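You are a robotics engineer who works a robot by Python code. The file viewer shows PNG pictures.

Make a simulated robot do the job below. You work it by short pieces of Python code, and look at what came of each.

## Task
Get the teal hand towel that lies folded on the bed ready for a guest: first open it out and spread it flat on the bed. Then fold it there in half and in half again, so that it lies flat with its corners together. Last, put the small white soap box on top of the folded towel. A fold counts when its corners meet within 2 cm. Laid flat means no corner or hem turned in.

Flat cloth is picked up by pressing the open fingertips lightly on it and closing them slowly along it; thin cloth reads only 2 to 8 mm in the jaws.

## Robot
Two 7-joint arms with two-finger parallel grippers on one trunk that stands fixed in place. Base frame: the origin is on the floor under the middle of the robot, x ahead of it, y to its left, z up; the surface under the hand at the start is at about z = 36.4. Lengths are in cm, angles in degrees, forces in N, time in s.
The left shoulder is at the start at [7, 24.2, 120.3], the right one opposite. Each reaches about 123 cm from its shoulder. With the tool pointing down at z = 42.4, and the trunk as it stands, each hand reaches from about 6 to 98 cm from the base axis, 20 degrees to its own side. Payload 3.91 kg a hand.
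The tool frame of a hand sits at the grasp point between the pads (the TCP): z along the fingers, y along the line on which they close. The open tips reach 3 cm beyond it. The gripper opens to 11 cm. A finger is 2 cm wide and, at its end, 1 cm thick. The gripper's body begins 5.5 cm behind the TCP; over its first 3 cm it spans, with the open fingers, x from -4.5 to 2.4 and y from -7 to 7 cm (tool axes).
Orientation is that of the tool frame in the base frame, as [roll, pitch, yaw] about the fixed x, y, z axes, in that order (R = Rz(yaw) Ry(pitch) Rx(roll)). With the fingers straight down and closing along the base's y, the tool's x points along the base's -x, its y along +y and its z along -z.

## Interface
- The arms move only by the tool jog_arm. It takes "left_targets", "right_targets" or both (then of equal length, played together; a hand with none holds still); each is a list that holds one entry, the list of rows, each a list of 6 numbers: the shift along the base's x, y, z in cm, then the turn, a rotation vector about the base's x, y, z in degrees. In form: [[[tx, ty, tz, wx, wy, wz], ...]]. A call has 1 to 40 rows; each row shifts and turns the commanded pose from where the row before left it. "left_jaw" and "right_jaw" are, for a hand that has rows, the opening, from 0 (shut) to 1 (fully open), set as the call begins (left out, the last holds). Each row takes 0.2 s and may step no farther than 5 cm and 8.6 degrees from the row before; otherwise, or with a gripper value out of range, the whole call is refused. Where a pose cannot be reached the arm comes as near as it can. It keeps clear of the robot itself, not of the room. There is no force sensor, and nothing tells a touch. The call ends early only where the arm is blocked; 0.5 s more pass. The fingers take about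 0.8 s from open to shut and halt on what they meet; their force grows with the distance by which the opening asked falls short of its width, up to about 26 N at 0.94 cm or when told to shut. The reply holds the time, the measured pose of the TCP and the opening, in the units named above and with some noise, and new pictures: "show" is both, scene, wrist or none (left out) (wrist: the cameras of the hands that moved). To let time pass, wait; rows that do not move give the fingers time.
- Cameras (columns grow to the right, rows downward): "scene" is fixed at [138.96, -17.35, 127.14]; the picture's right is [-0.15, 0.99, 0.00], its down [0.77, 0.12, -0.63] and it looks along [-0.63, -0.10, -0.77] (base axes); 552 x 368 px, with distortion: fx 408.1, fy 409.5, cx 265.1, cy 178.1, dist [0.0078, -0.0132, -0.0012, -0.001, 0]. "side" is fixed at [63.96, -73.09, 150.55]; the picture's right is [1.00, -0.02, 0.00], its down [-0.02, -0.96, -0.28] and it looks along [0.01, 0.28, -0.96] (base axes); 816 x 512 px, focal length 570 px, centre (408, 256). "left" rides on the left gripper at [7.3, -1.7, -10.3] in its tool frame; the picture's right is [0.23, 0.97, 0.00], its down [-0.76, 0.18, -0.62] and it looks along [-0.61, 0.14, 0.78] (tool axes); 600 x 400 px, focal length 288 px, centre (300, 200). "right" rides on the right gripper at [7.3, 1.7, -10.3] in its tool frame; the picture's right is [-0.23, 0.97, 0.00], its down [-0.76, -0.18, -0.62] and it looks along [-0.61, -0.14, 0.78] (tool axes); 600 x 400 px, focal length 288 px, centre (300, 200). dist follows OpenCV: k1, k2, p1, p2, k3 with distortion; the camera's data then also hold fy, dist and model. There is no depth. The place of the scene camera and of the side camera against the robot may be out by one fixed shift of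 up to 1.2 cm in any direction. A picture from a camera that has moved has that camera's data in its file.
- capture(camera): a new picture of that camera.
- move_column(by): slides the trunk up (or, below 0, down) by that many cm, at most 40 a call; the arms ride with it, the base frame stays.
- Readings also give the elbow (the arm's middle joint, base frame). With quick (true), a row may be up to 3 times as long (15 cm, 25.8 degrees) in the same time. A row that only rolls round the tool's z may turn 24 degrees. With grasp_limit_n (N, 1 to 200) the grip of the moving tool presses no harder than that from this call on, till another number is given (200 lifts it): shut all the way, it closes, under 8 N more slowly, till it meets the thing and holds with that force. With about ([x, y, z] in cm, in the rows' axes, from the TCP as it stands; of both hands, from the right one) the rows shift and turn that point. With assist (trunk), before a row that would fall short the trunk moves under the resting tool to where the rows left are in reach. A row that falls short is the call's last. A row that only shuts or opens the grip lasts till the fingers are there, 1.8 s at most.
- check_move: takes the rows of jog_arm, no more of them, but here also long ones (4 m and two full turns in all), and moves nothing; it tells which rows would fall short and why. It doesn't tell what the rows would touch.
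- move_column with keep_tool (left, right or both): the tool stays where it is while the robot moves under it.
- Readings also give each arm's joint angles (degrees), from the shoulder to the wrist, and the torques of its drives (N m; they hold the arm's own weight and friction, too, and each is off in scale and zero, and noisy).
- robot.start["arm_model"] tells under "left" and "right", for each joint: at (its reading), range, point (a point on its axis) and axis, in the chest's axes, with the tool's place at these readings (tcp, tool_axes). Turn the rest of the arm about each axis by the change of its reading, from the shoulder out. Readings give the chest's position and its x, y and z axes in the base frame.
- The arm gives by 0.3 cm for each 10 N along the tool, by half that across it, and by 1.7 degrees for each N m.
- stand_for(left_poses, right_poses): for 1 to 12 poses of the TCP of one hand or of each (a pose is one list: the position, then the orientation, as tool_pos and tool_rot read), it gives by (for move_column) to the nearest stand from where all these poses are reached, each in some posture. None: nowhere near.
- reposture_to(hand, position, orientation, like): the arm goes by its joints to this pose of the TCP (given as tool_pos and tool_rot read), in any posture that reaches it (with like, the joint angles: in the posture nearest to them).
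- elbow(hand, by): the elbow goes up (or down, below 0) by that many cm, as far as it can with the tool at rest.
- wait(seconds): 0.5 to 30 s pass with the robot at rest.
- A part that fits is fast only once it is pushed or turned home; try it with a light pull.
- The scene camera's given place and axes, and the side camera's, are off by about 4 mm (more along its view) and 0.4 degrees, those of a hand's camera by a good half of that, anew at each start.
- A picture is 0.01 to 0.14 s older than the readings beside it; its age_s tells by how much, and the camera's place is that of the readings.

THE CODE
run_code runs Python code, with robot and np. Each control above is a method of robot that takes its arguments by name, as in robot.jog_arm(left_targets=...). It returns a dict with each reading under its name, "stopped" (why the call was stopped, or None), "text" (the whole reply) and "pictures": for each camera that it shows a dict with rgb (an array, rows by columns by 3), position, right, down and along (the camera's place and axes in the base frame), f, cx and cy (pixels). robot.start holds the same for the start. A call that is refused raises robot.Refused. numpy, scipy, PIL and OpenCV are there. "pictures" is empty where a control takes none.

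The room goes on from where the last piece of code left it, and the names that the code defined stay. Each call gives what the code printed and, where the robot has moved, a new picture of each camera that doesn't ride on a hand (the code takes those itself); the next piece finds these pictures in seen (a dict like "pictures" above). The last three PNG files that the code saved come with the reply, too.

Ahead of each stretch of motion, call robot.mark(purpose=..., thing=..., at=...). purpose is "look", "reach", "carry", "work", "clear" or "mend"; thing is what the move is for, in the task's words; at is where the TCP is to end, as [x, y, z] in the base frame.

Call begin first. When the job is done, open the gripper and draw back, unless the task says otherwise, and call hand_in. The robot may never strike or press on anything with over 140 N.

Request:
begin()

```text
The code runs in /workdir/runs/start0.
t: 0.0
left_tool_pos: [63.96, -3.69, 59.83]
left_tool_rot: [179.9, -0.1, -179.9]
left_opening: 10.98
left_joint angles: [9.4, -6.6, -23.7, 95.8, -2.2, -106.8, 23.8]
left_joint torques: [27.39, -15.34, -1.93, 17.95, -0.07, -0.14, -0.04]
left_elbow: [19.25, 16.17, 68.07]
right_tool_pos: [37.99, -51.67, 65.77]
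right_tool_rot: [179.9, -0.1, -179.9]
right_opening: 11.0
right_joint angles: [-38.2, 58.7, 8.4, 126.2, 49.7, -79.9, 26.8]
right_joint torques: [1.08, 30.73, 15.71, 9.1, 0.42, -0.01, -0.29]
right_elbow: [-7.56, -70.95, 96.15]
trunk travel left (down, up): [-64.8, 29.2]
chest position: [0.48, -0.57, 120.34]
chest axes: [[1.0, 0.0, -0.0042], [0.0, 1.0, 0.0046], [0.0042, -0.0046, 1.0]]
at 0 s; pictures: scene, side
```

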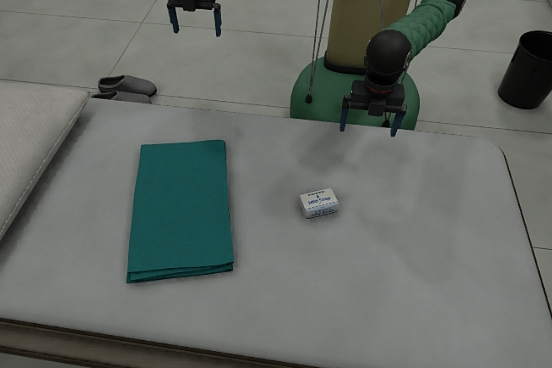

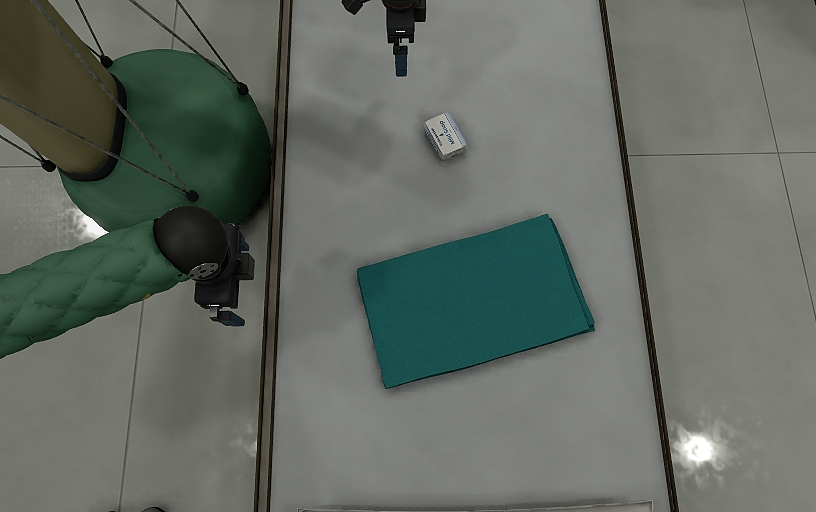

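```python
import numpy as np, cv2
from PIL import Image
print(robot.start.keys())
print(robot.start['arm_model'])
print(robot.start['text'])
P={}
for c in ['scene','side','left','right']:
    r=robot.capture(camera=c)
    P[c]=r['pictures'][c]
    print(c,{k:v for k,v in P[c].items() if k!='rgb'})
def save(img,name,box=None,s=1):
    if box is not None:
        x0,y0,x1,y1=box; img=img[y0:y1,x0:x1]
    im=Image.fromarray(np.ascontiguousarray(img))
    if s!=1: im=im.resize((int(im.width*s),int(im.height*s)),Image.BICUBIC)
    im.save(name)
save(P['side']['rgb'],'a.png',(330,190,630,410),4)
save(P['scene']['rgb'],'b.png',(100,120,360,300),5)
save(np.vstack([P['left']['rgb'],P['right']['rgb']]),'c.png',None,1.5)
```

```text
dict_keys(['stopped', 'text', 't', 'left_tool_pos', 'left_tool_rot', 'left_opening', 'left_joint angles', 'left_joint torques', 'left_elbow', 'right_tool_pos', 'right_tool_rot', 'right_opening', 'right_joint angles', 'right_joint torques', 'right_elbow', 'trunk travel left (down, up)', 'chest position', 'chest axes', 'pictures', 'arm_model'])
{'left': {'at': [9.35, -6.6, -23.71, 95.81, -2.19, -106.77, 23.83], 'range': [[-66.0, 170.0], [-23.0, 147.0], [-147.0, 147.0], [2.0, 144.0], [-164.0, 164.0], [-115.0, 115.0], [-172.0, 172.0]], 'point': [[6.49, 16.15, 0.02], [6.49, 24.81, -0.02], [9.18, 22.87, -15.9], [18.77, 16.86, -52.21], [33.67, 10.13, -50.99], [63.33, -2.92, -40.87], [63.37, -2.96, -46.37]], 'axis': [[0.0, -1.0, 0.0046], [0.986, 0.0008, 0.1666], [-0.1655, 0.1195, 0.9789], [-0.4141, -0.9093, 0.041], [-0.8737, 0.3845, -0.2981], [-0.4041, -0.9147, 0.0045], [-0.0074, 0.0082, 0.9999]], 'slides': [False, False, False, False, False, False, False], 'tcp': [63.47, -3.08, -59.87], 'tool_axes': [[-1.0, -0.0001, -0.0074], [0.0, 1.0, -0.0082], [0.0074, -0.0082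, -0.9999]]}, 'right': {'at': [-38.24, 58.69, 8.4, 126.2, 49.72, -79.9, 26.81], 'range': [[-66.0, 170.0], [-23.0, 147.0], [-147.0, 147.0], [2.0, 144.0], [-164.0, 164.0], [-115.0, 115.0], [-172.0, 172.0]], 'point': [[6.49, -15.03, 0.17], [6.49, -23.69, 0.21], [1.3, -37.58, -6.37], [-7.63, -70.29, -23.62], [7.35, -65.95, -28.7], [37.22, -50.93, -34.55], [37.26, -50.98, -40.05]], 'axis': [[0.0, -1.0, 0.0046], [-0.788, 0.0029, 0.6156], [-0.3199, -0.8563, -0.4055], [0.4053, -0.5106, 0.7583], [0.88, 0.4426, -0.1723], [0.451, -0.8925, 0.0107], [0.0075, -0.0082, -0.9999]], 'slides': [False, False, False, False, False, False, False], 'tcp': [37.36, -51.09, -53.55], 'tool_axes': [[-1.0, 0.0001, -0.0075], [0.0001, 1.0, -0.0082], [0.0075, -0.0082, -0.9999]]}}
t: 0.0
left_tool_pos: [63.96, -3.69, 59.83]
left_tool_rot: [179.9, -0.1, -179.9]
left_opening: 10.98
left_joint angles: [9.4, -6.6, -23.7, 95.8, -2.2, -106.8, 23.8]
left_joint torques: [27.39, -15.34, -1.93, 17.95, -0.07, -0.14, -0.04]
left_elbow: [19.25, 16.17, 68.07]
right_tool_pos: [37.99, -51.67, 65.77]
right_tool_rot: [179.9, -0.1, -179.9]
right_opening: 11.0
right_joint angles: [-38.2, 58.7, 8.4, 126.2, 49.7, -79.9, 26.8]
right_joint torques: [1.08, 30.73, 15.71, 9.1, 0.42, -0.01, -0.29]
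right_elbow: [-7.56, -70.95, 96.15]
trunk travel left (down, up): [-64.8, 29.2]
chest position: [0.48, -0.57, 120.34]
chest axes: [[1.0, 0.0, -0.0042], [0.0, 1.0, 0.0046], [0.0042, -0.0046, 1.0]]
scene {'position': array([138.96, -17.35, 127.14]), 'right': array([-0.1513,  0.9885,  0.    ]), 'down': array([ 0.7655,  0.1171, -0.6327]), 'along': array([-0.6254, -0.0957, -0.7744]), 'f': 408.1, 'cx': 265.1, 'cy': 178.1, 'fy': 409.5, 'dist': array([ 0.0078, -0.0132, -0.0012, -0.001 ,  0.    ]), 'model': 'radial', 'age_s': 0.105}
side {'position': array([ 63.96, -73.09, 150.55]), 'right': array([ 0.9998, -0.0191,  0.    ]), 'down': array([-0.0184, -0.9593, -0.2816]), 'along': array([ 0.0054,  0.2816, -0.9595]), 'f': 570.1, 'cx': 408.0, 'cy': 256.0, 'age_s': 0.109}
left {'position': array([56.77, -5.21, 70.06]), 'right': array([-2.253e-01,  9.742e-01,  3.000e-04]), 'down': array([0.7625, 0.1762, 0.6225]), 'along': array([ 0.6064,  0.1405, -0.7826]), 'f': 287.9, 'cx': 300.0, 'cy': 200.0, 'age_s': 0.038}
right {'position': array([ 30.76, -50.05,  76.1 ]), 'right': array([0.2273, 0.9738, 0.001 ]), 'down': array([ 0.7635, -0.1789,  0.6205]), 'along': array([ 0.6045, -0.1402, -0.7842]), 'f': 287.9, 'cx': 300.0, 'cy': 200.0, 'age_s': 0.027}
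at 0 s; pictures: a.png, b.png, c.png
```

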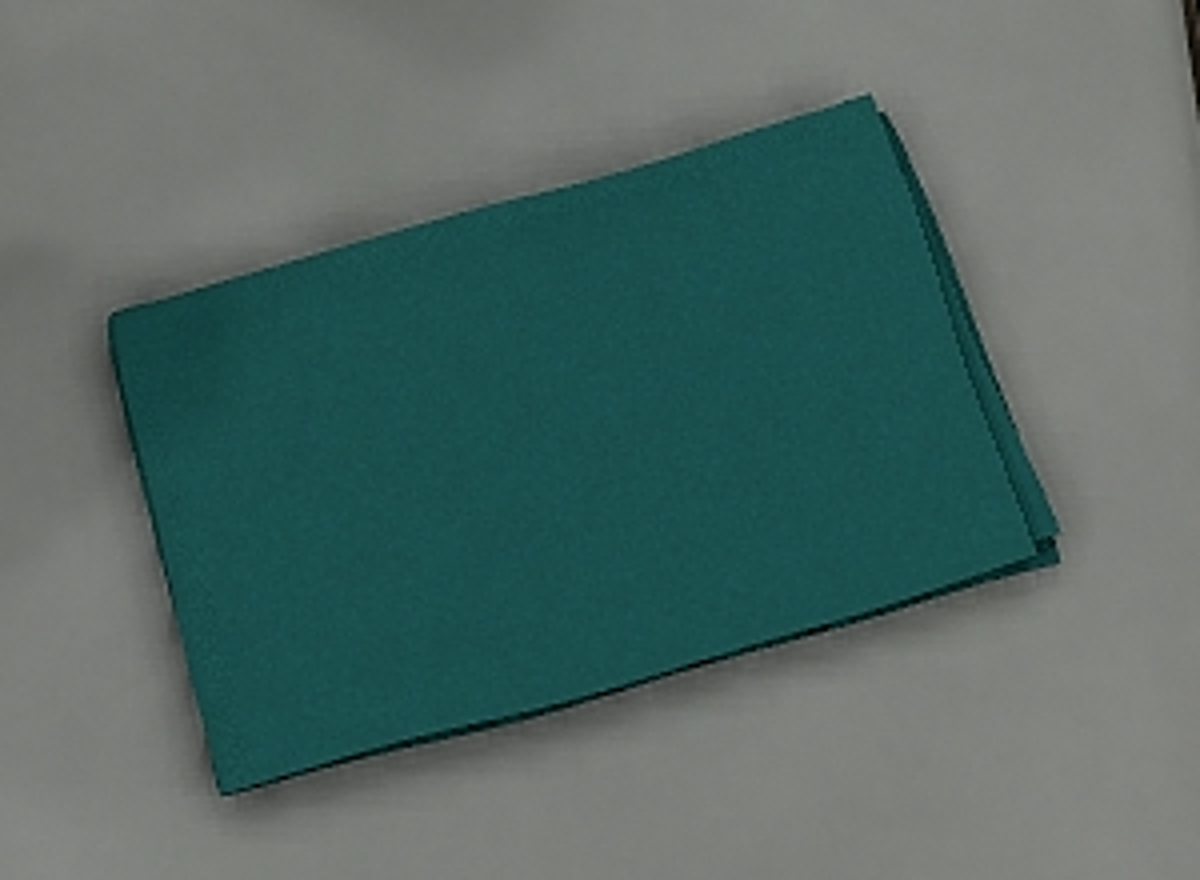

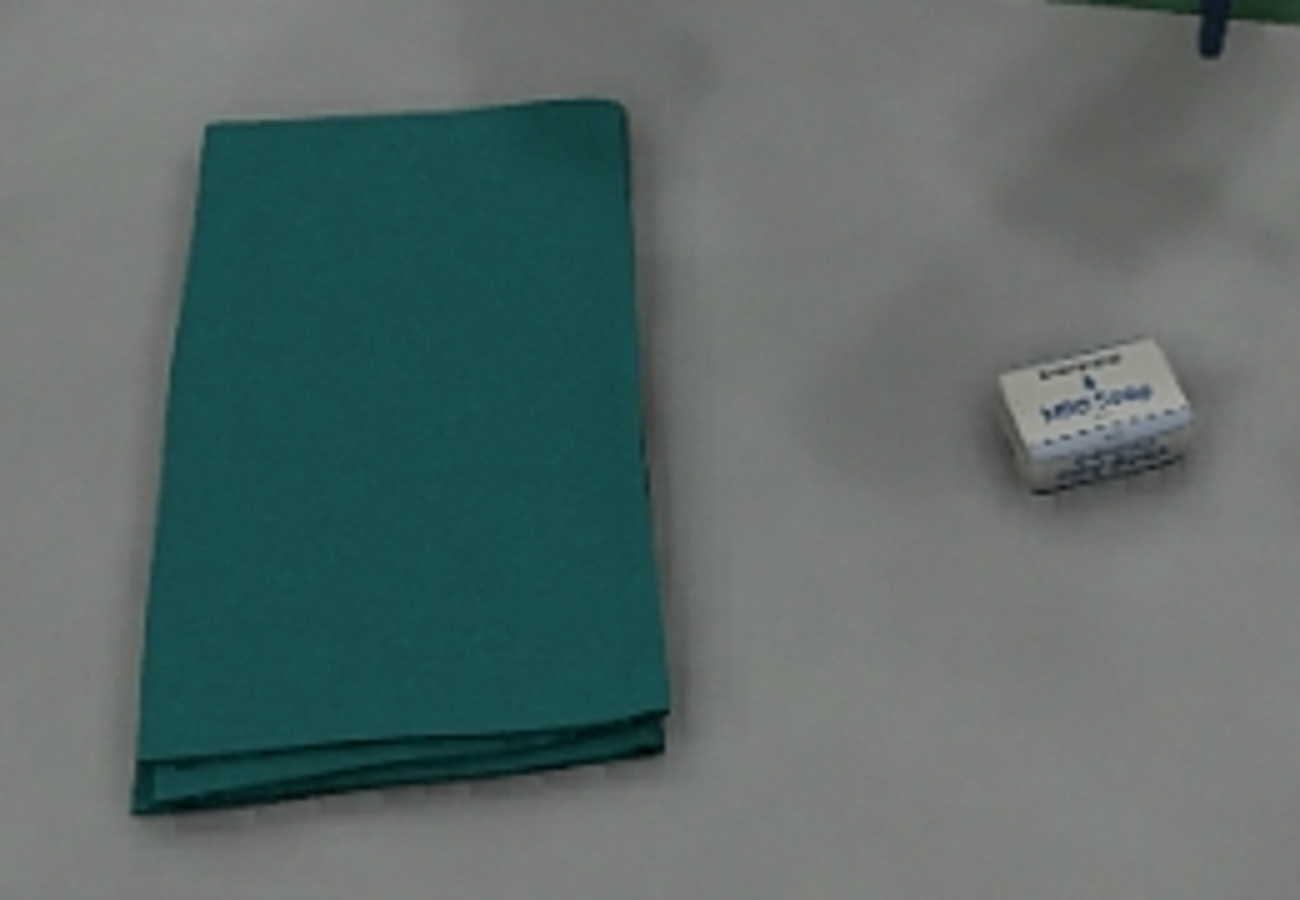

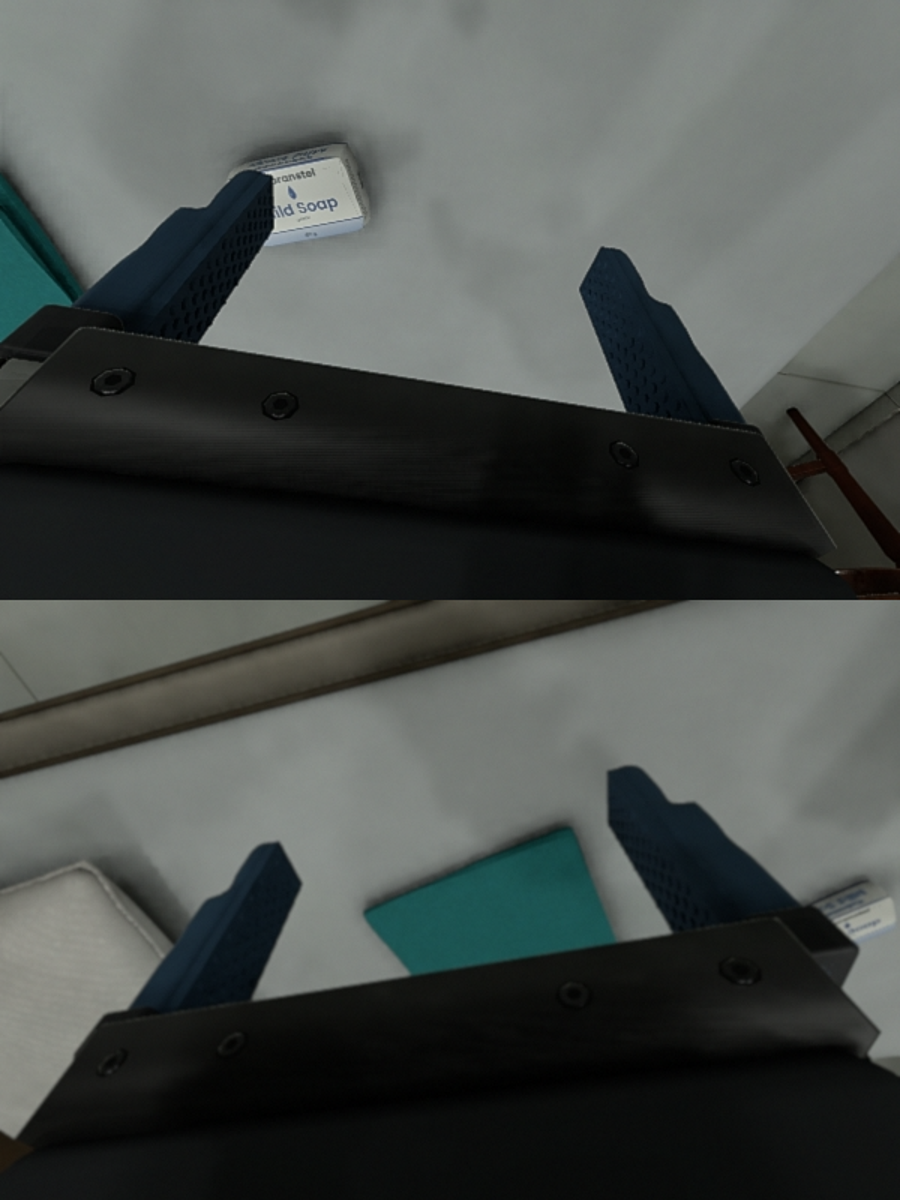

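```python
from scipy.spatial.transform import Rotation as Rot
def ray(p,u,v):
    fy=p.get('fy',p['f'])
    if 'dist' in p and p['dist'] is not None:
        K=np.array([[p['f'],0,p['cx']],[0,fy,p['cy']],[0,0,1.]])
        x,y=cv2.undistortPoints(np.array([[[u,v]]],float),K,np.array(p['dist']))[0,0]
    else:
        x=(u-p['cx'])/p['f']; y=(v-p['cy'])/fy
    d=np.array(p['right'])*x+np.array(p['down'])*y+np.array(p['along'])
    return np.array(p['position'],float),d/np.linalg.norm(d)
def onz(p,u,v,z=36.4):
    o,d=ray(p,u,v); return o+d*(z-o[2])/d[2]
def proj(p,X):
    X=np.array(X,float)-np.array(p['position'])
    x=X@p['right']/(X@p['along']); y=X@p['down']/(X@p['along'])
    if 'dist' in p:
        k1,k2,p1,p2,k3=p['dist']; r2=x*x+y*y
        x,y=(x*(1+k1*r2+k2*r2*r2)+2*p1*x*y+p2*(r2+2*x*x), y*(1+k1*r2+k2*r2*r2)+p1*(r2+2*y*y)+2*p2*x*y)
    return np.array([p['cx']+p['f']*x,p['cy']+p.get('fy',p['f'])*y])
def tri(obs):
    A=np.zeros((3,3));b=np.zeros(3)
    for p,u,v in obs:
        o,d=ray(p,u,v);M=np.eye(3)-np.outer(d,d);A+=M;b+=M@o
    X=np.linalg.solve(A,b)
    return X,[round(float(np.linalg.norm(np.cross(X-ray(p,u,v)[0],ray(p,u,v)[1]))),2) for p,u,v in obs]
np.set_printoptions(precision=2,suppress=True,linewidth=150)
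S=lambda u,v:(P['side'],330+u/4-.5,190+v/4-.5)
C=lambda u,v:(P['scene'],100+u/5-.5,120+v/5-.5)
for n,s,c in [('nearL',(110,316),(622,102)),('nearR',(221,796),(206,126)),('farL top',(871,95),(668,710)),('farR top',(1037,552),(138,760)),('farR bot',(1060,562),(132,812)),('farR mid',(1058,533),(157,798))]:
    print(n,tri([S(*s),C(*c)]),onz(*S(*s),37),onz(*C(*c),37))
for uv in [(293,0),(272,505),(600,0),(668,505),(298,508),(652,502),(445,135)]:
    print(uv,onz(P['side'],*uv))
for uv in [(90,98),(500,145),(552,330),(0,318),(400,366),(88,95),(0,240)]:
    print(uv,onz(P['scene'],*uv))
def enh(img,g=2.2):
    return np.clip(img.astype(float)*g,0,255).astype(np.uint8)
def avg(cam,n=8):
    return np.mean([robot.capture(camera=cam)['pictures'][cam]['rgb'].astype(float) for i in range(n)],0)
sc=avg('scene');sd=avg('side')
save(enh(sc),'a.png',(118,245,245,292),11)
save(enh(sd),'b.png',(520,200,610,345),8)
save(enh(avg('right')),'c.png',(230,130,430,260),6)
```

```text
nearL (array([ 54.26, -42.8 ,  38.38]), [0.2, 0.2]) [ 54.03 -42.25  37.  ] [ 53.1  -43.35  37.  ]
nearR (array([ 59.86, -66.92,  38.32]), [0.41, 0.41]) [ 59.57 -66.51  37.  ] [ 58.96 -67.97  37.  ]
farL top (array([ 94.01, -31.75,  38.74]), [0.27, 0.27]) [ 94.33 -30.87  37.  ] [ 93.3  -32.25  37.  ]
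farR top (array([100.21, -55.89,  38.57]), [0.35, 0.35]) [100.49 -55.37  37.  ] [ 99.74 -56.87  37.  ]
farR bot (array([101.95, -56.09,  36.56]), [0.34, 0.34]) [101.59 -55.9   37.  ] [102.33 -56.18  37.  ]
farR mid (array([101.6 , -54.76,  37.68]), [0.27, 0.27]) [101.65 -54.44  37.  ] [101.47 -55.27  37.  ]
(293, 0) [38.2  25.05 36.4 ]
(272, 505) [ 38.53 -87.1   36.4 ]
(600, 0) [111.97  23.64  36.4 ]
(668, 505) [111.76 -88.5   36.4 ]
(298, 508) [ 43.36 -87.7   36.4 ]
(652, 502) [108.88 -87.93  36.4 ]
(445, 135) [ 73.37 -11.69  36.4 ]
(90, 98) [ 40.03 -92.8   36.4 ]
(500, 145) [41.88 40.85 36.4 ]
(552, 330) [98.82 40.62 36.4 ]
(0, 318) [114.65 -81.16  36.4 ]
(400, 366) [111.38   6.96  36.4 ]
(88, 95) [ 38.65 -94.14  36.4 ]
(0, 240) [ 96.06 -92.27  36.4 ]
at 0 s; pictures: a.png, b.png, c.png
```

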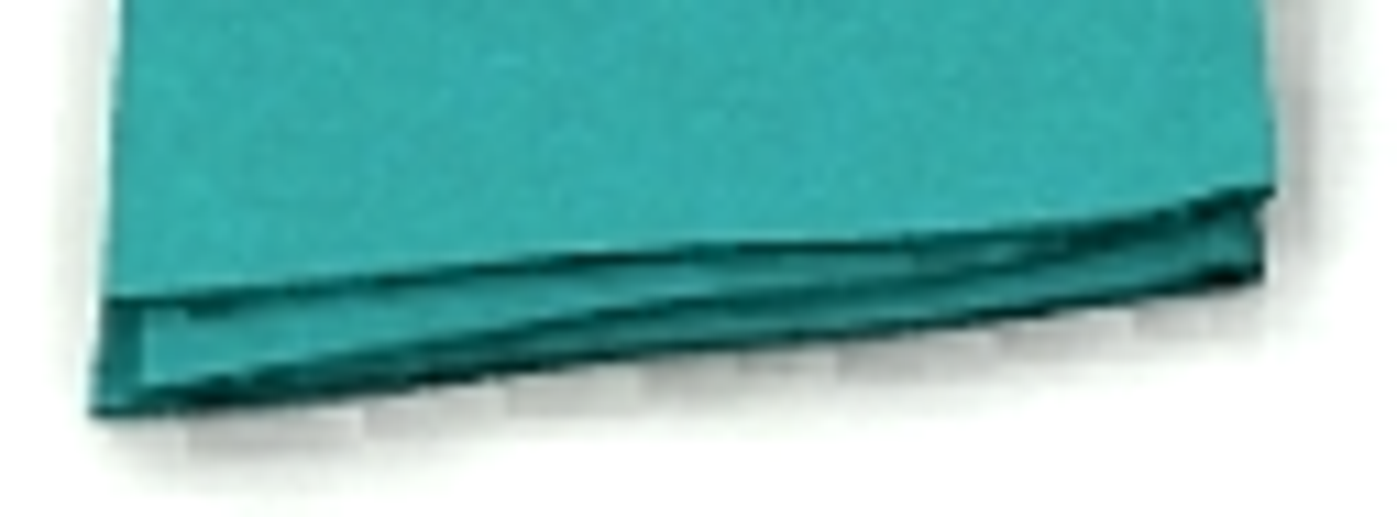

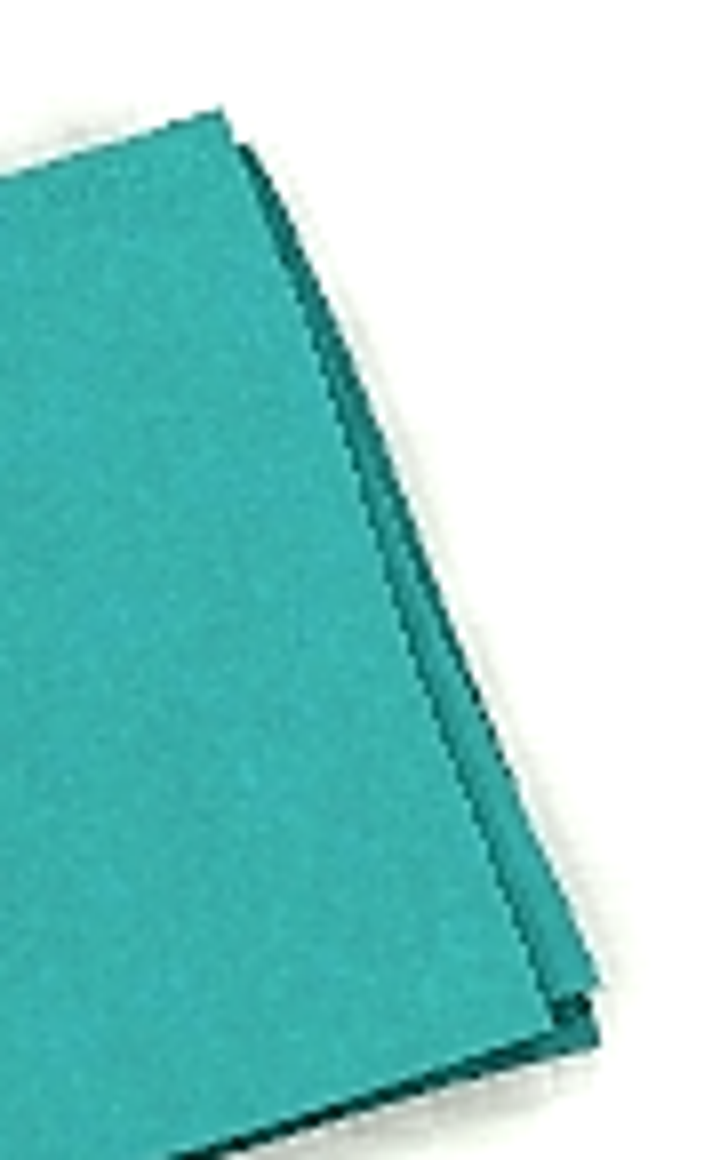

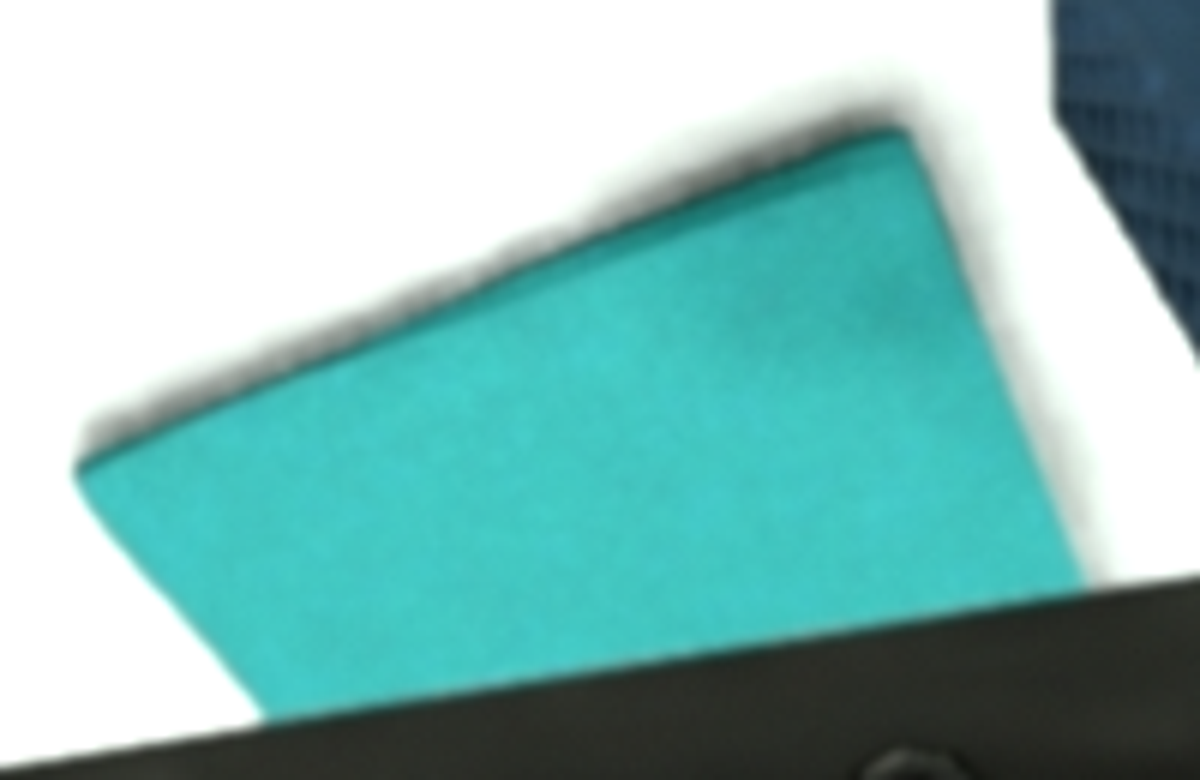

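```python
save(enh(sd,1.5),'a.png',(410,100,480,170),12)
save(enh(sc,1.5),'b.png',(285,175,355,230),12)
lf=avg('left')
save(enh(lf,1.3),'c.png',(140,80,260,180),8)
def Rt(yaw=0,tilt=0,tdir=0):
    # yaw about z from the start pose; fingers lean by tilt toward azimuth tdir
    R0=Rot.from_euler('xyz',[180,0,180+yaw],degrees=True)
    a=np.radians(tdir); ax=np.array([np.sin(a),-np.cos(a),0])
    return Rot.from_rotvec(ax*np.radians(tilt))*R0
def pose(p,R): return [float(x) for x in list(p)+list(R.as_euler('xyz',degrees=True))]
print(Rt(0,30,0).apply([0,0,1]))
print(robot.stand_for(right_poses=[pose([97,-54,40.5],Rt(60))])['text'])
print(robot.stand_for(right_poses=[pose([97,-54,40.5],Rt(60)),pose([94,-62,39],Rt(0))],left_poses=[pose([94,19,39],Rt(0))])['text'])
print(robot.stand_for(right_poses=[pose([70,-20,135],Rt(0))])['text'])
```

```text
[ 0.5   0.   -0.87]
by: -50.0
by: -60.0
by: 0.0
at 0 s; pictures: scene, side, a.png, b.png, c.png
```

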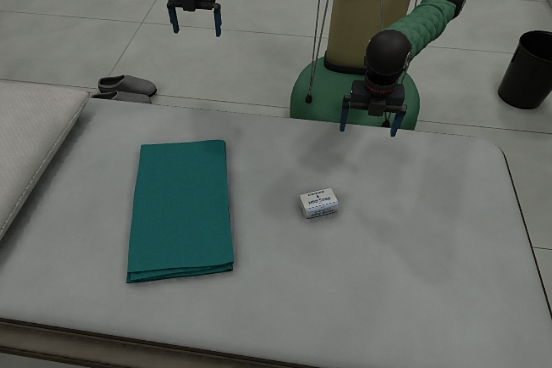

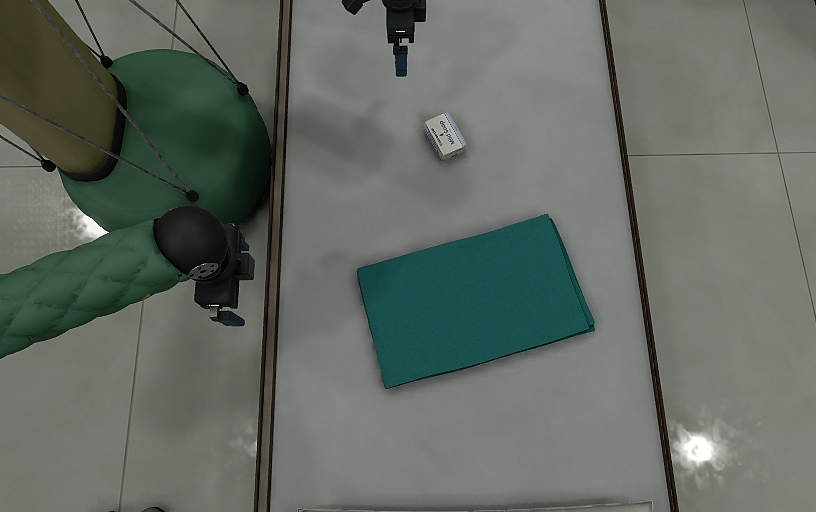

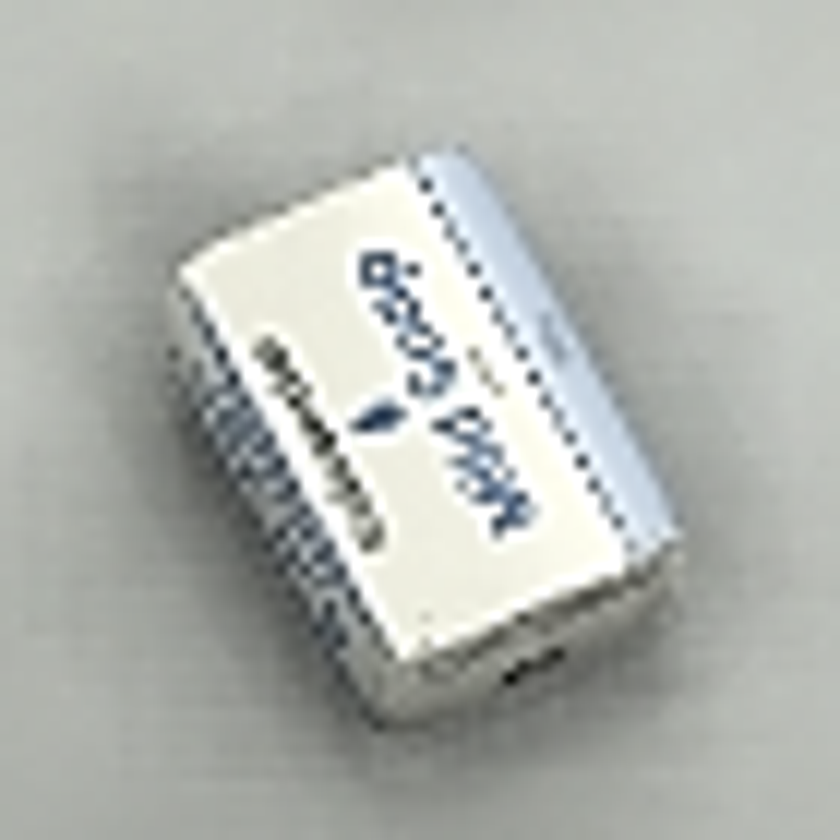

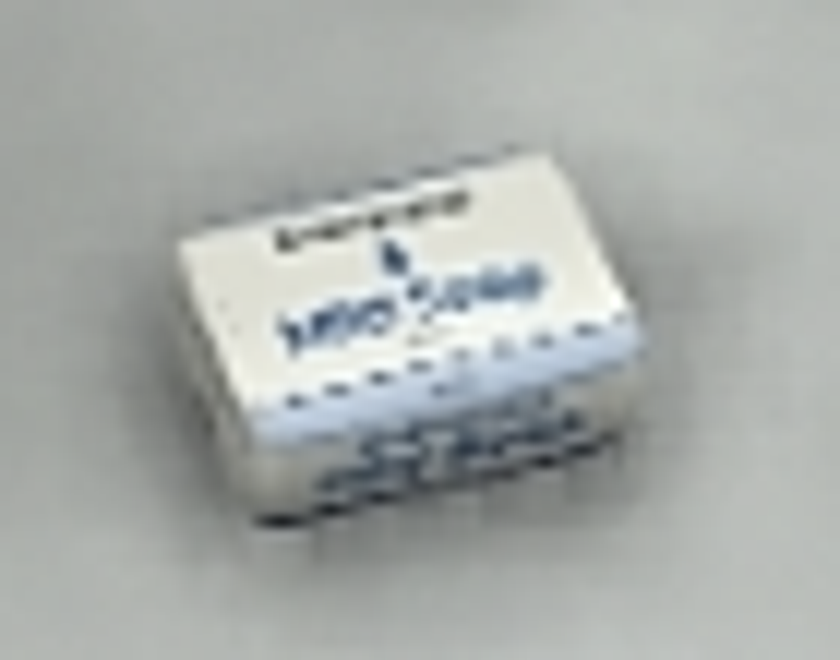

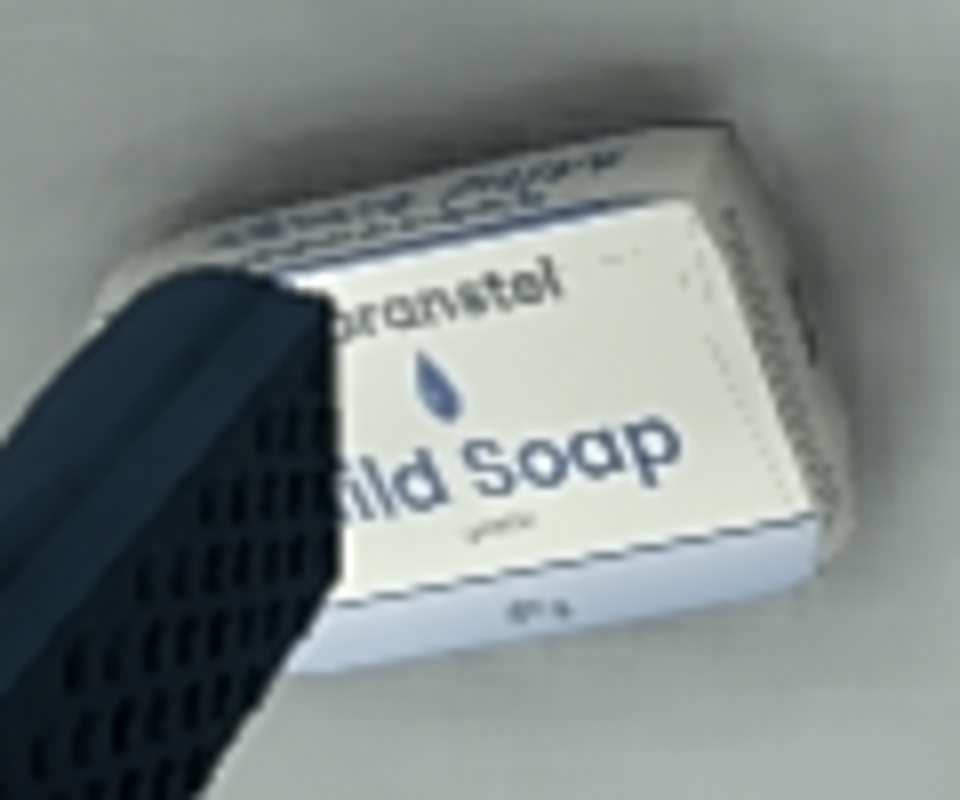

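```python
S=lambda u,v:(P['side'],410+u/12-.5,100+v/12-.5)
C=lambda u,v:(P['scene'],285+u/12-.5,175+v/12-.5)
L=lambda u,v:(P['left'],140+u/8-.5,80+v/8-.5)
print('drop',tri([S(378,418),C(393,258),L(437,390)]),tri([S(378,418),C(393,258)]),tri([S(378,418),L(437,390)]),tri([C(393,258),L(437,390)]))
print('nl',tri([S(180,268),C(548,152),L(690,203)]))
print('fl',tri([S(455,148),C(648,345),L(818,575)]))
print('nr',tri([S(402,660),C(180,243)]))
print('fr',tri([S(682,538),C(255,445)]))
for uv in [(180,268),(455,148),(682,538),(402,660)]: print(onz(*S(*uv),40))
print(onz(*L(730,125),36.4))
def rows_between(p0,R0,p1,R1):
    return list(np.array(p1,float)-p0)+list((R1*R0.inv()).as_rotvec(degrees=True))
st=robot.start
def cur(h,r=None):
    r=r or st
    return np.array(r[h+'_tool_pos'],float),Rot.from_euler('xyz',r[h+'_tool_rot'],degrees=True)
p,R=cur('right')
for tgt in [[97,-54,68],[97,-54,62],[97,-54,55]]:
    print(robot.check_move(right_targets=[[rows_between(p,R,tgt,Rt(60))]])['text'])
```

```text
drop (array([ 72.48, -13.5 ,  40.12]), [0.27, 0.13, 0.2]) (array([ 72.28, -13.38,  39.72]), [0.08, 0.08]) (array([ 72.35, -13.55,  40.42]), [0.19, 0.19]) (array([ 72.68, -13.51,  40.19]), [0.04, 0.04])
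nl (array([ 69.02, -10.31,  40.08]), [0.29, 0.11, 0.24])
fl (array([74.1 , -7.99, 40.2 ]), [0.32, 0.23, 0.26])
nr (array([ 72.53, -18.13,  39.65]), [0.07, 0.07])
fr (array([ 77.67, -15.92,  39.68]), [0.15, 0.15])
[ 68.75 -10.37  40.  ]
[73.81 -8.02 40.  ]
[ 77.57 -15.94  40.  ]
[ 72.48 -18.24  40.  ]
[ 69.54 -10.48  36.4 ]
every row is in reach
every row is in reach
right hand would fall short: row 1 (row 1: the arm is stretched; short by 1.0 cm and 1.0 degrees; the last pose is in reach with the trunk moved by -5.0 cm; with assist the robot looks for a place from which the rows are in reach)
at 0 s; pictures: scene, side
```

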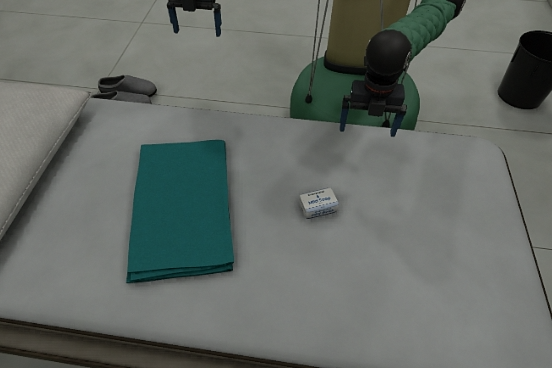

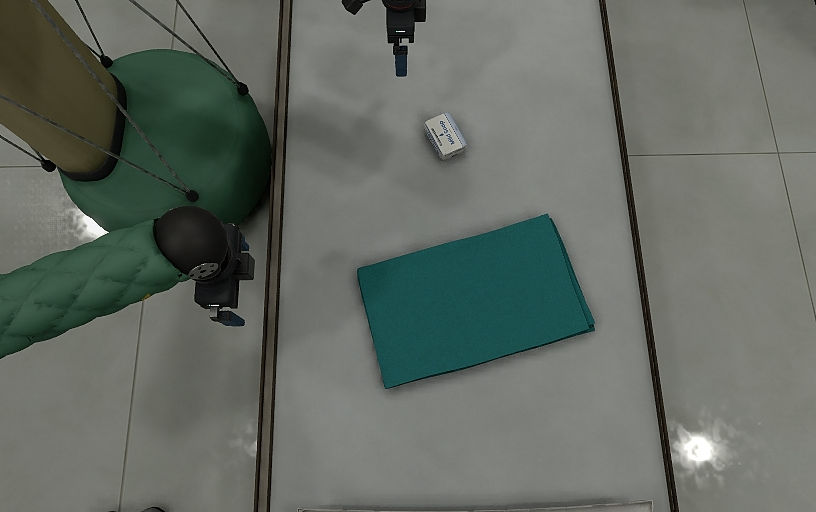

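```python
from scipy.interpolate import PchipInterpolator
from scipy.spatial.transform import Slerp, RotationSpline
CMD={h:(cur(h)[0],Rt(0)*Rot.identity()) for h in ['left','right']}
CMD={h:cur(h) for h in ['left','right']}
last=st
def dense(h,wps,n=400,knots=None):
    ps=[CMD[h][0]]+[np.array(w[0],float) for w in wps]
    Rs=[CMD[h][1]]
    for w in wps: Rs.append(w[1] if len(w)>1 and w[1] is not None else Rs[-1])
    return np.array(ps),Rs
def plan(wp,v=3.5,w=7.0,ease=True,nmin=2):
    # wp: {hand:[(pos,R),...]} the same count of waypoints for both hands
    D={h:dense(h,wp[h]) for h in wp}
    m=len(next(iter(D.values()))[0])
    seg=np.zeros(m-1)
    for h,(ps,Rs) in D.items():
        for i in range(m-1):
            seg[i]=max(seg[i],np.linalg.norm(ps[i+1]-ps[i])/v,np.degrees((Rs[i+1]*Rs[i].inv()).magnitude())/w,1e-3)
    T=np.r_[0,np.cumsum(seg)]
    n=max(nmin,int(np.ceil(T[-1]))+(2 if ease else 0))
    while True:
        wt=np.ones(n)
        if ease and n>=4: wt[0]=wt[-1]=.35; wt[1]=wt[-2]=.75
        s=np.r_[0,np.cumsum(wt)]/wt.sum()*T[-1]; s[-1]=T[-1]
        out={};ok=True
        for h,(ps,Rs) in D.items():
            pp=PchipInterpolator(T,ps)(s); RR=Slerp(T,Rot.concatenate(Rs))(np.clip(s,0,T[-1]))
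            rows=[list(pp[i+1]-pp[i])+list((RR[i+1]*RR[i].inv()).as_rotvec(degrees=True)) for i in range(n)]
            a=np.array(rows)
            if np.linalg.norm(a[:,:3],axis=1).max()>4.9 or np.linalg.norm(a[:,3:],axis=1).max()>8.4: ok=False
            out[h]=[[float(x) for x in r] for r in rows]
        if ok: return out
        n+=1
def apply_rows(h,rows):
    p,R=CMD[h]
    for r in rows:
        p=p+np.array(r[:3]);R=Rot.from_rotvec(r[3:],degrees=True)*R
    CMD[h]=(p,R)
def report(r):
    print('t',r['t'],'stopped',r['stopped'],'chest',r['chest position'])
    for h in ['left','right']:
        p,R=cur(h,r)
        print(h,p,'err',p-CMD[h][0],'rot err %.1f'%np.degrees((R*CMD[h][1].inv()).magnitude()),'open',r[h+'_opening'],'elbow',r[h+'_elbow'],'\n   q',r[h+'_joint angles'],'tq',r[h+'_joint torques'])
def chk(wp,**k):
    rows=plan(wp,**k)
    n=len(next(iter(rows.values())))
    if n>40:
        g=int(np.ceil(n/40)); new={}
        for h in rows:
            new[h]=[]
            for i in range(0,n,g):
                a=rows[h][i:i+g];R=Rot.identity()
                for r in a:R=Rot.from_rotvec(r[3:],degrees=True)*R
                new[h].append([float(x) for x in list(np.array(a)[:,:3].sum(0))+list(R.as_rotvec(degrees=True))])
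        rows=new
    t=robot.check_move(**{h+'_targets':[rows[h]] for h in rows})['text']
    print(n,'rows:',t); return t.startswith('every row')
def go(wp,jaw={},v=3.5,w=7.0,ease=True,nmin=2,quiet=False,**kw):
    global last
    rows=plan(wp,v,w,ease,nmin)
    n=len(next(iter(rows.values())))
    for i in range(0,n,40):
        a={h+'_targets':[rows[h][i:i+40]] for h in rows}
        if i==0: a.update({h+'_jaw':float(jaw[h]) for h in jaw})
        last=robot.jog_arm(**a,**kw)
        for h in rows: apply_rows(h,rows[h][i:i+40])
        if last['stopped']:
            print(last['text']);break
    if not quiet: report(last)
    return last
def grip(jaw,n=1,quiet=False,**kw):
    global last
    a={h+'_targets':[[[0.]*6]*n] for h in jaw}; a.update({h+'_jaw':float(jaw[h]) for h in jaw})
    last=robot.jog_arm(**a,**kw)
    if not quiet: report(last)
    return last
def cap(c): return robot.capture(camera=c)['pictures'][c]
soap=np.array([73.3,-13.15,40.3])
wp={'left':[(soap+[0,0,7],Rt(-65.5)),(soap,Rt(-65.5))]}
if chk(wp):
    robot.mark(purpose='reach',thing='small white soap box',at=list(soap))
    go({'left':[(soap+[0,0,5],Rt(-65.5))]},jaw={'left':0.85})
    pl=cap('left'); save(enh(pl['rgb'],1.3),'a.png',None,2)
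    print(proj(pl,[72.48,-13.5,40.12]))
```

```text
14 rows: every row is in reach
t 3.4 stopped None chest [0.6, -0.6, 120.24]
left [ 73.24 -13.02  45.47] err [-0.06  0.13  0.17] rot err 0.3 open 9.44 elbow [33.25, 16.89, 73.47] 
   q [26.6, -5.3, -40.6, 60.2, 13.6, -84.0, -27.9] tq [38.52, -16.28, 2.42, 17.22, -0.09, -0.05, -0.18]
right [ 37.96 -51.66  65.8 ] err [-0.03  0.01  0.03] rot err 0.0 open 11.0 elbow [-7.72, -70.74, 96.6] 
   q [-38.5, 58.7, 8.6, 126.4, 49.8, -79.9, 26.8] tq [0.62, 30.48, 16.01, 8.0, 0.28, -0.11, -0.28]
[284.07 133.22]
at 3 s; pictures: scene, side, a.png
```

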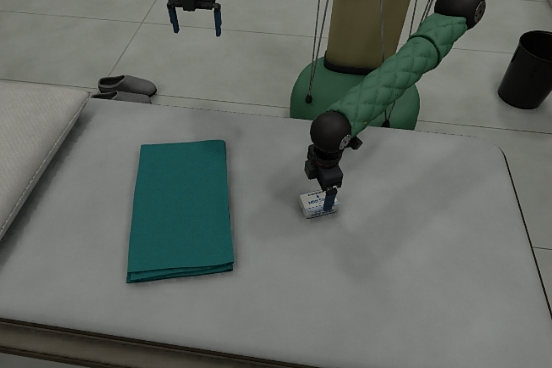

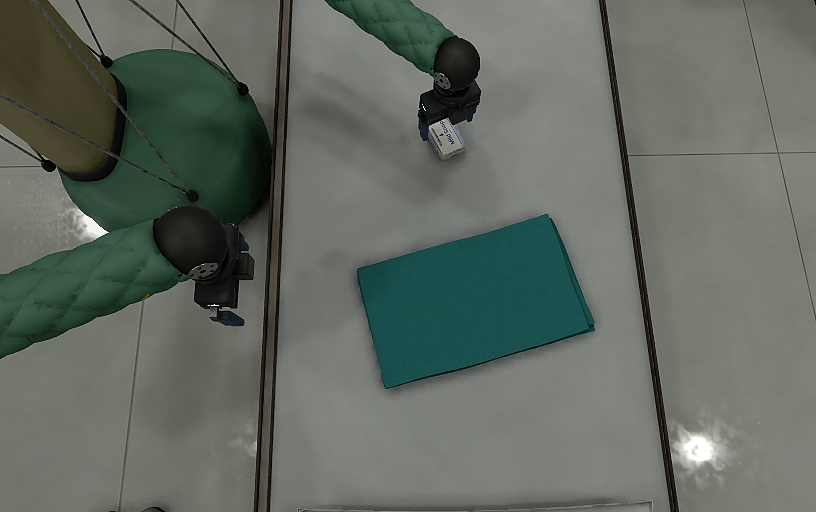

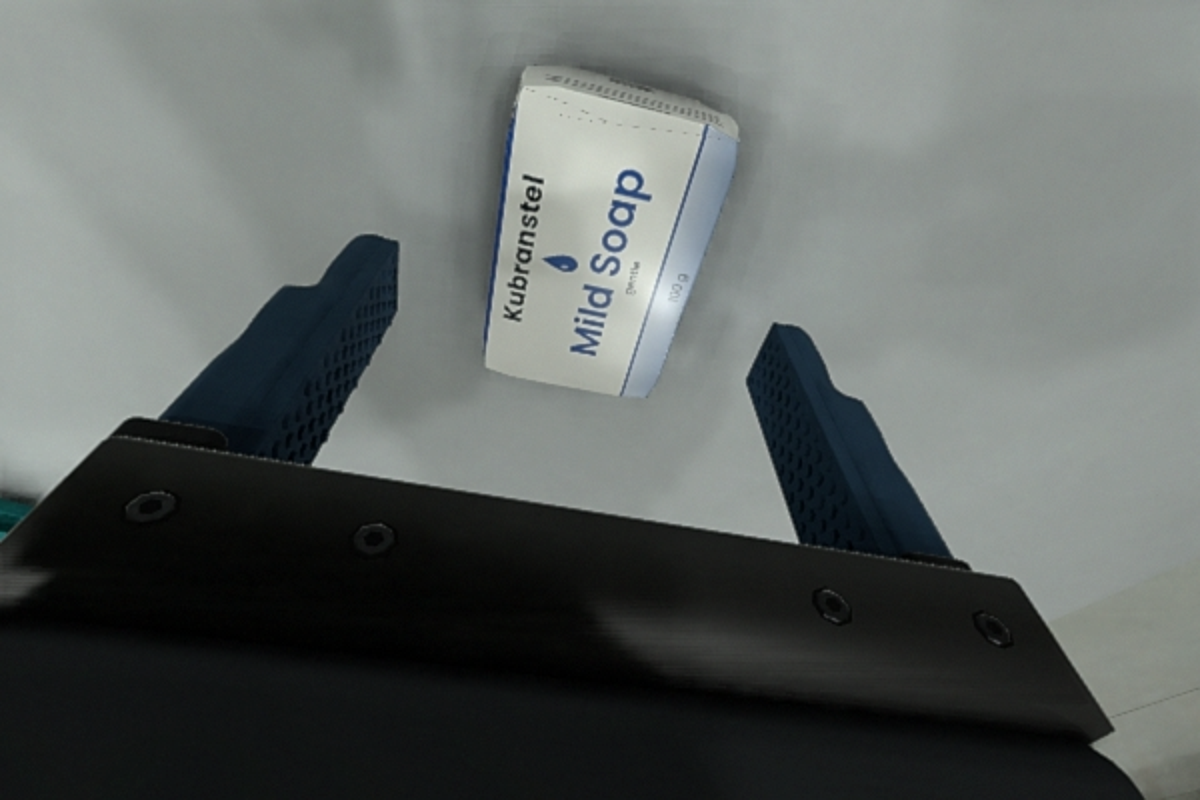

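```python
drop,res=tri([L(437,390),(pl,562/2-.5,263/2-.5)]);print(drop,res)
for n,o in [('side',S(378,418)),('scene',C(393,258))]: print(n,onz(*o,drop[2])-drop)
for uv in [(523,85),(738,140),(648,398),(485,366)]: print(onz(pl,uv[0]/2-.5,uv[1]/2-.5,40.1))
go({'left':[(soap,)]},v=2.5,quiet=True)
r=grip({'left':0},grasp_limit_n=12)
if 5<r['left_opening']<7:
    park=np.array([76,31,40.35])
    wp={'left':[(soap+[0,1,5],),([75,10,48],Rt(-33)),(park+[0,-1,4],Rt(0)),(park,)]}
    if chk(wp):
        robot.mark(purpose='carry',thing='small white soap box',at=list(park))
        go(wp)
        save(enh(cap('left')['rgb'],1.3),'a.png',None,2)
```

```text
[ 72.03 -13.14  41.27] [0.11, 0.11]
side [ 0.09 -0.99  0.  ]
scene [ 1.48 -0.38  0.  ]
[ 68.84 -10.31  40.1 ]
[73.87 -8.03 40.1 ]
[ 77.47 -15.81  40.1 ]
[ 72.32 -18.08  40.1 ]
t 6.9 stopped None chest [0.56, -0.6, 120.24]
left [ 73.3  -13.09  40.49] err [0.   0.06 0.19] rot err 0.2 open 6.14 elbow [34.25, 15.06, 73.98] 
   q [27.5, -6.9, -40.8, 51.8, 13.2, -77.4, -28.9] tq [39.71, -16.59, 1.83, 15.96, -0.12, 0.3, -0.05]
right [ 37.95 -51.65  65.8 ] err [-0.04  0.02  0.03] rot err 0.0 open 11.0 elbow [-7.72, -70.74, 96.6] 
   q [-38.4, 58.7, 8.6, 126.3, 49.8, -79.9, 26.8] tq [0.89, 29.33, 14.1, 8.17, 0.3, -0.08, -0.22]
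17 rows: every row is in reach
t 11.5 stopped None chest [0.54, -0.29, 120.23]
left [75.98 30.86 40.29] err [-0.02 -0.14 -0.06] rot err 0.2 open 0.0 elbow [27.01, 34.35, 71.08] 
   q [18.1, 11.2, -10.8, 64.7, 14.1, -81.1, 4.6] tq [37.97, 7.94, 3.37, 17.68, 0.09, -0.16, -0.12]
right [ 38.01 -51.71  65.76] err [ 0.02 -0.04 -0.01] rot err 0.0 open 11.0 elbow [-7.72, -70.74, 96.6] 
   q [-38.5, 58.7, 8.6, 126.0, 50.0, -79.7, 26.5] tq [0.54, 30.6, 15.7, 8.52, 0.4, 0.09, -0.21]
at 12 s; pictures: scene, side, a.png
```

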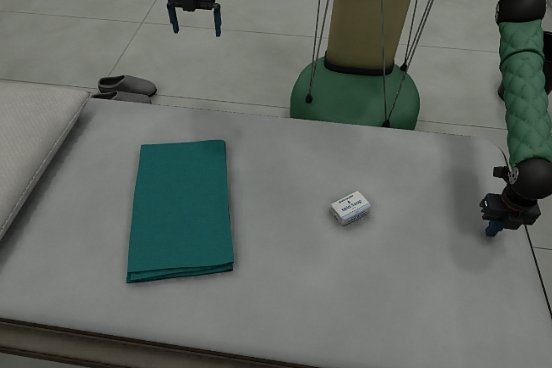

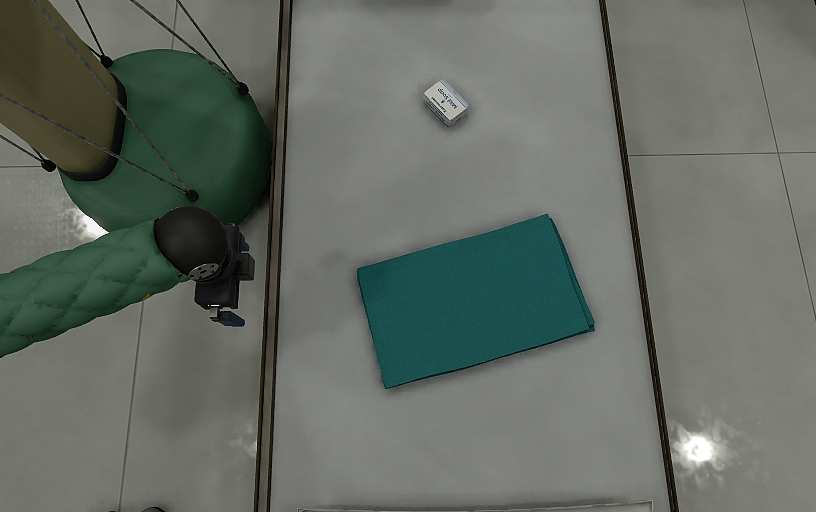

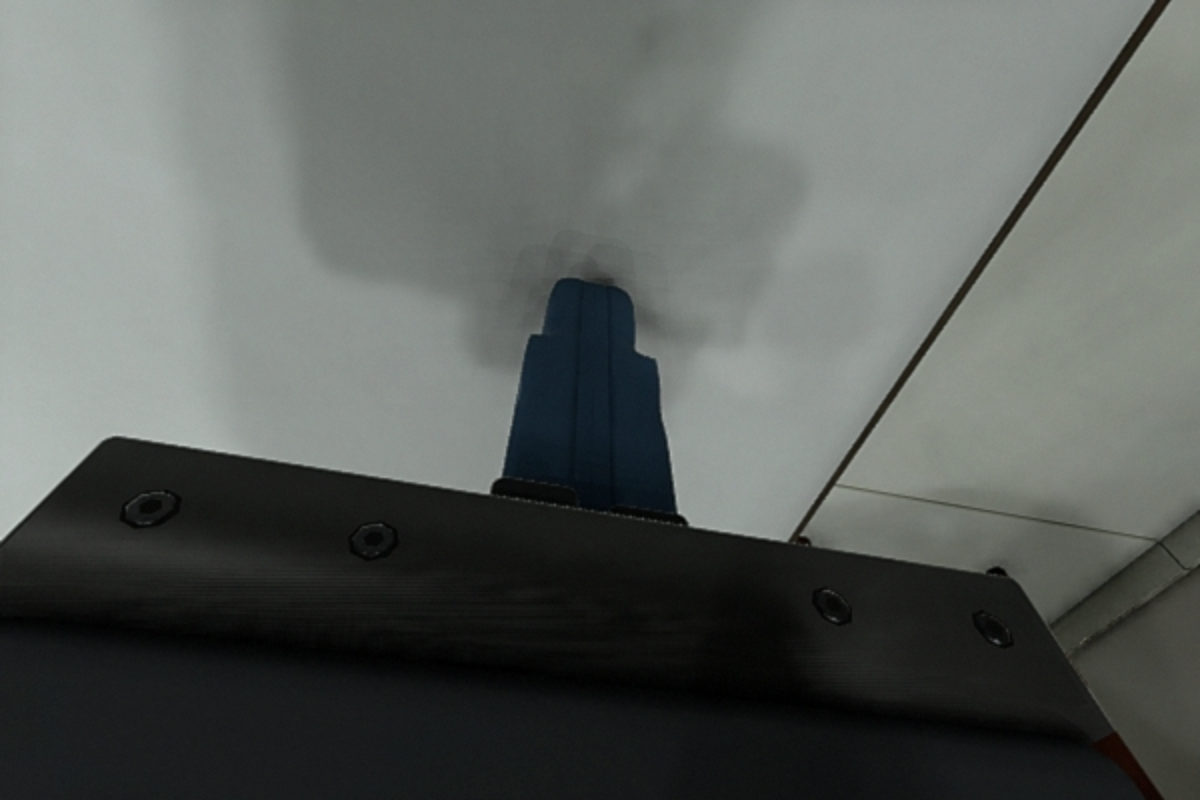

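```python
sc=avg('scene');sd=avg('side')
save(enh(sd,1.5),'a.png',(410,68,480,138),12)
save(enh(sc,1.5),'b.png',(315,180,385,235),12)
```

```text
at 12 s; pictures: a.png, b.png
```

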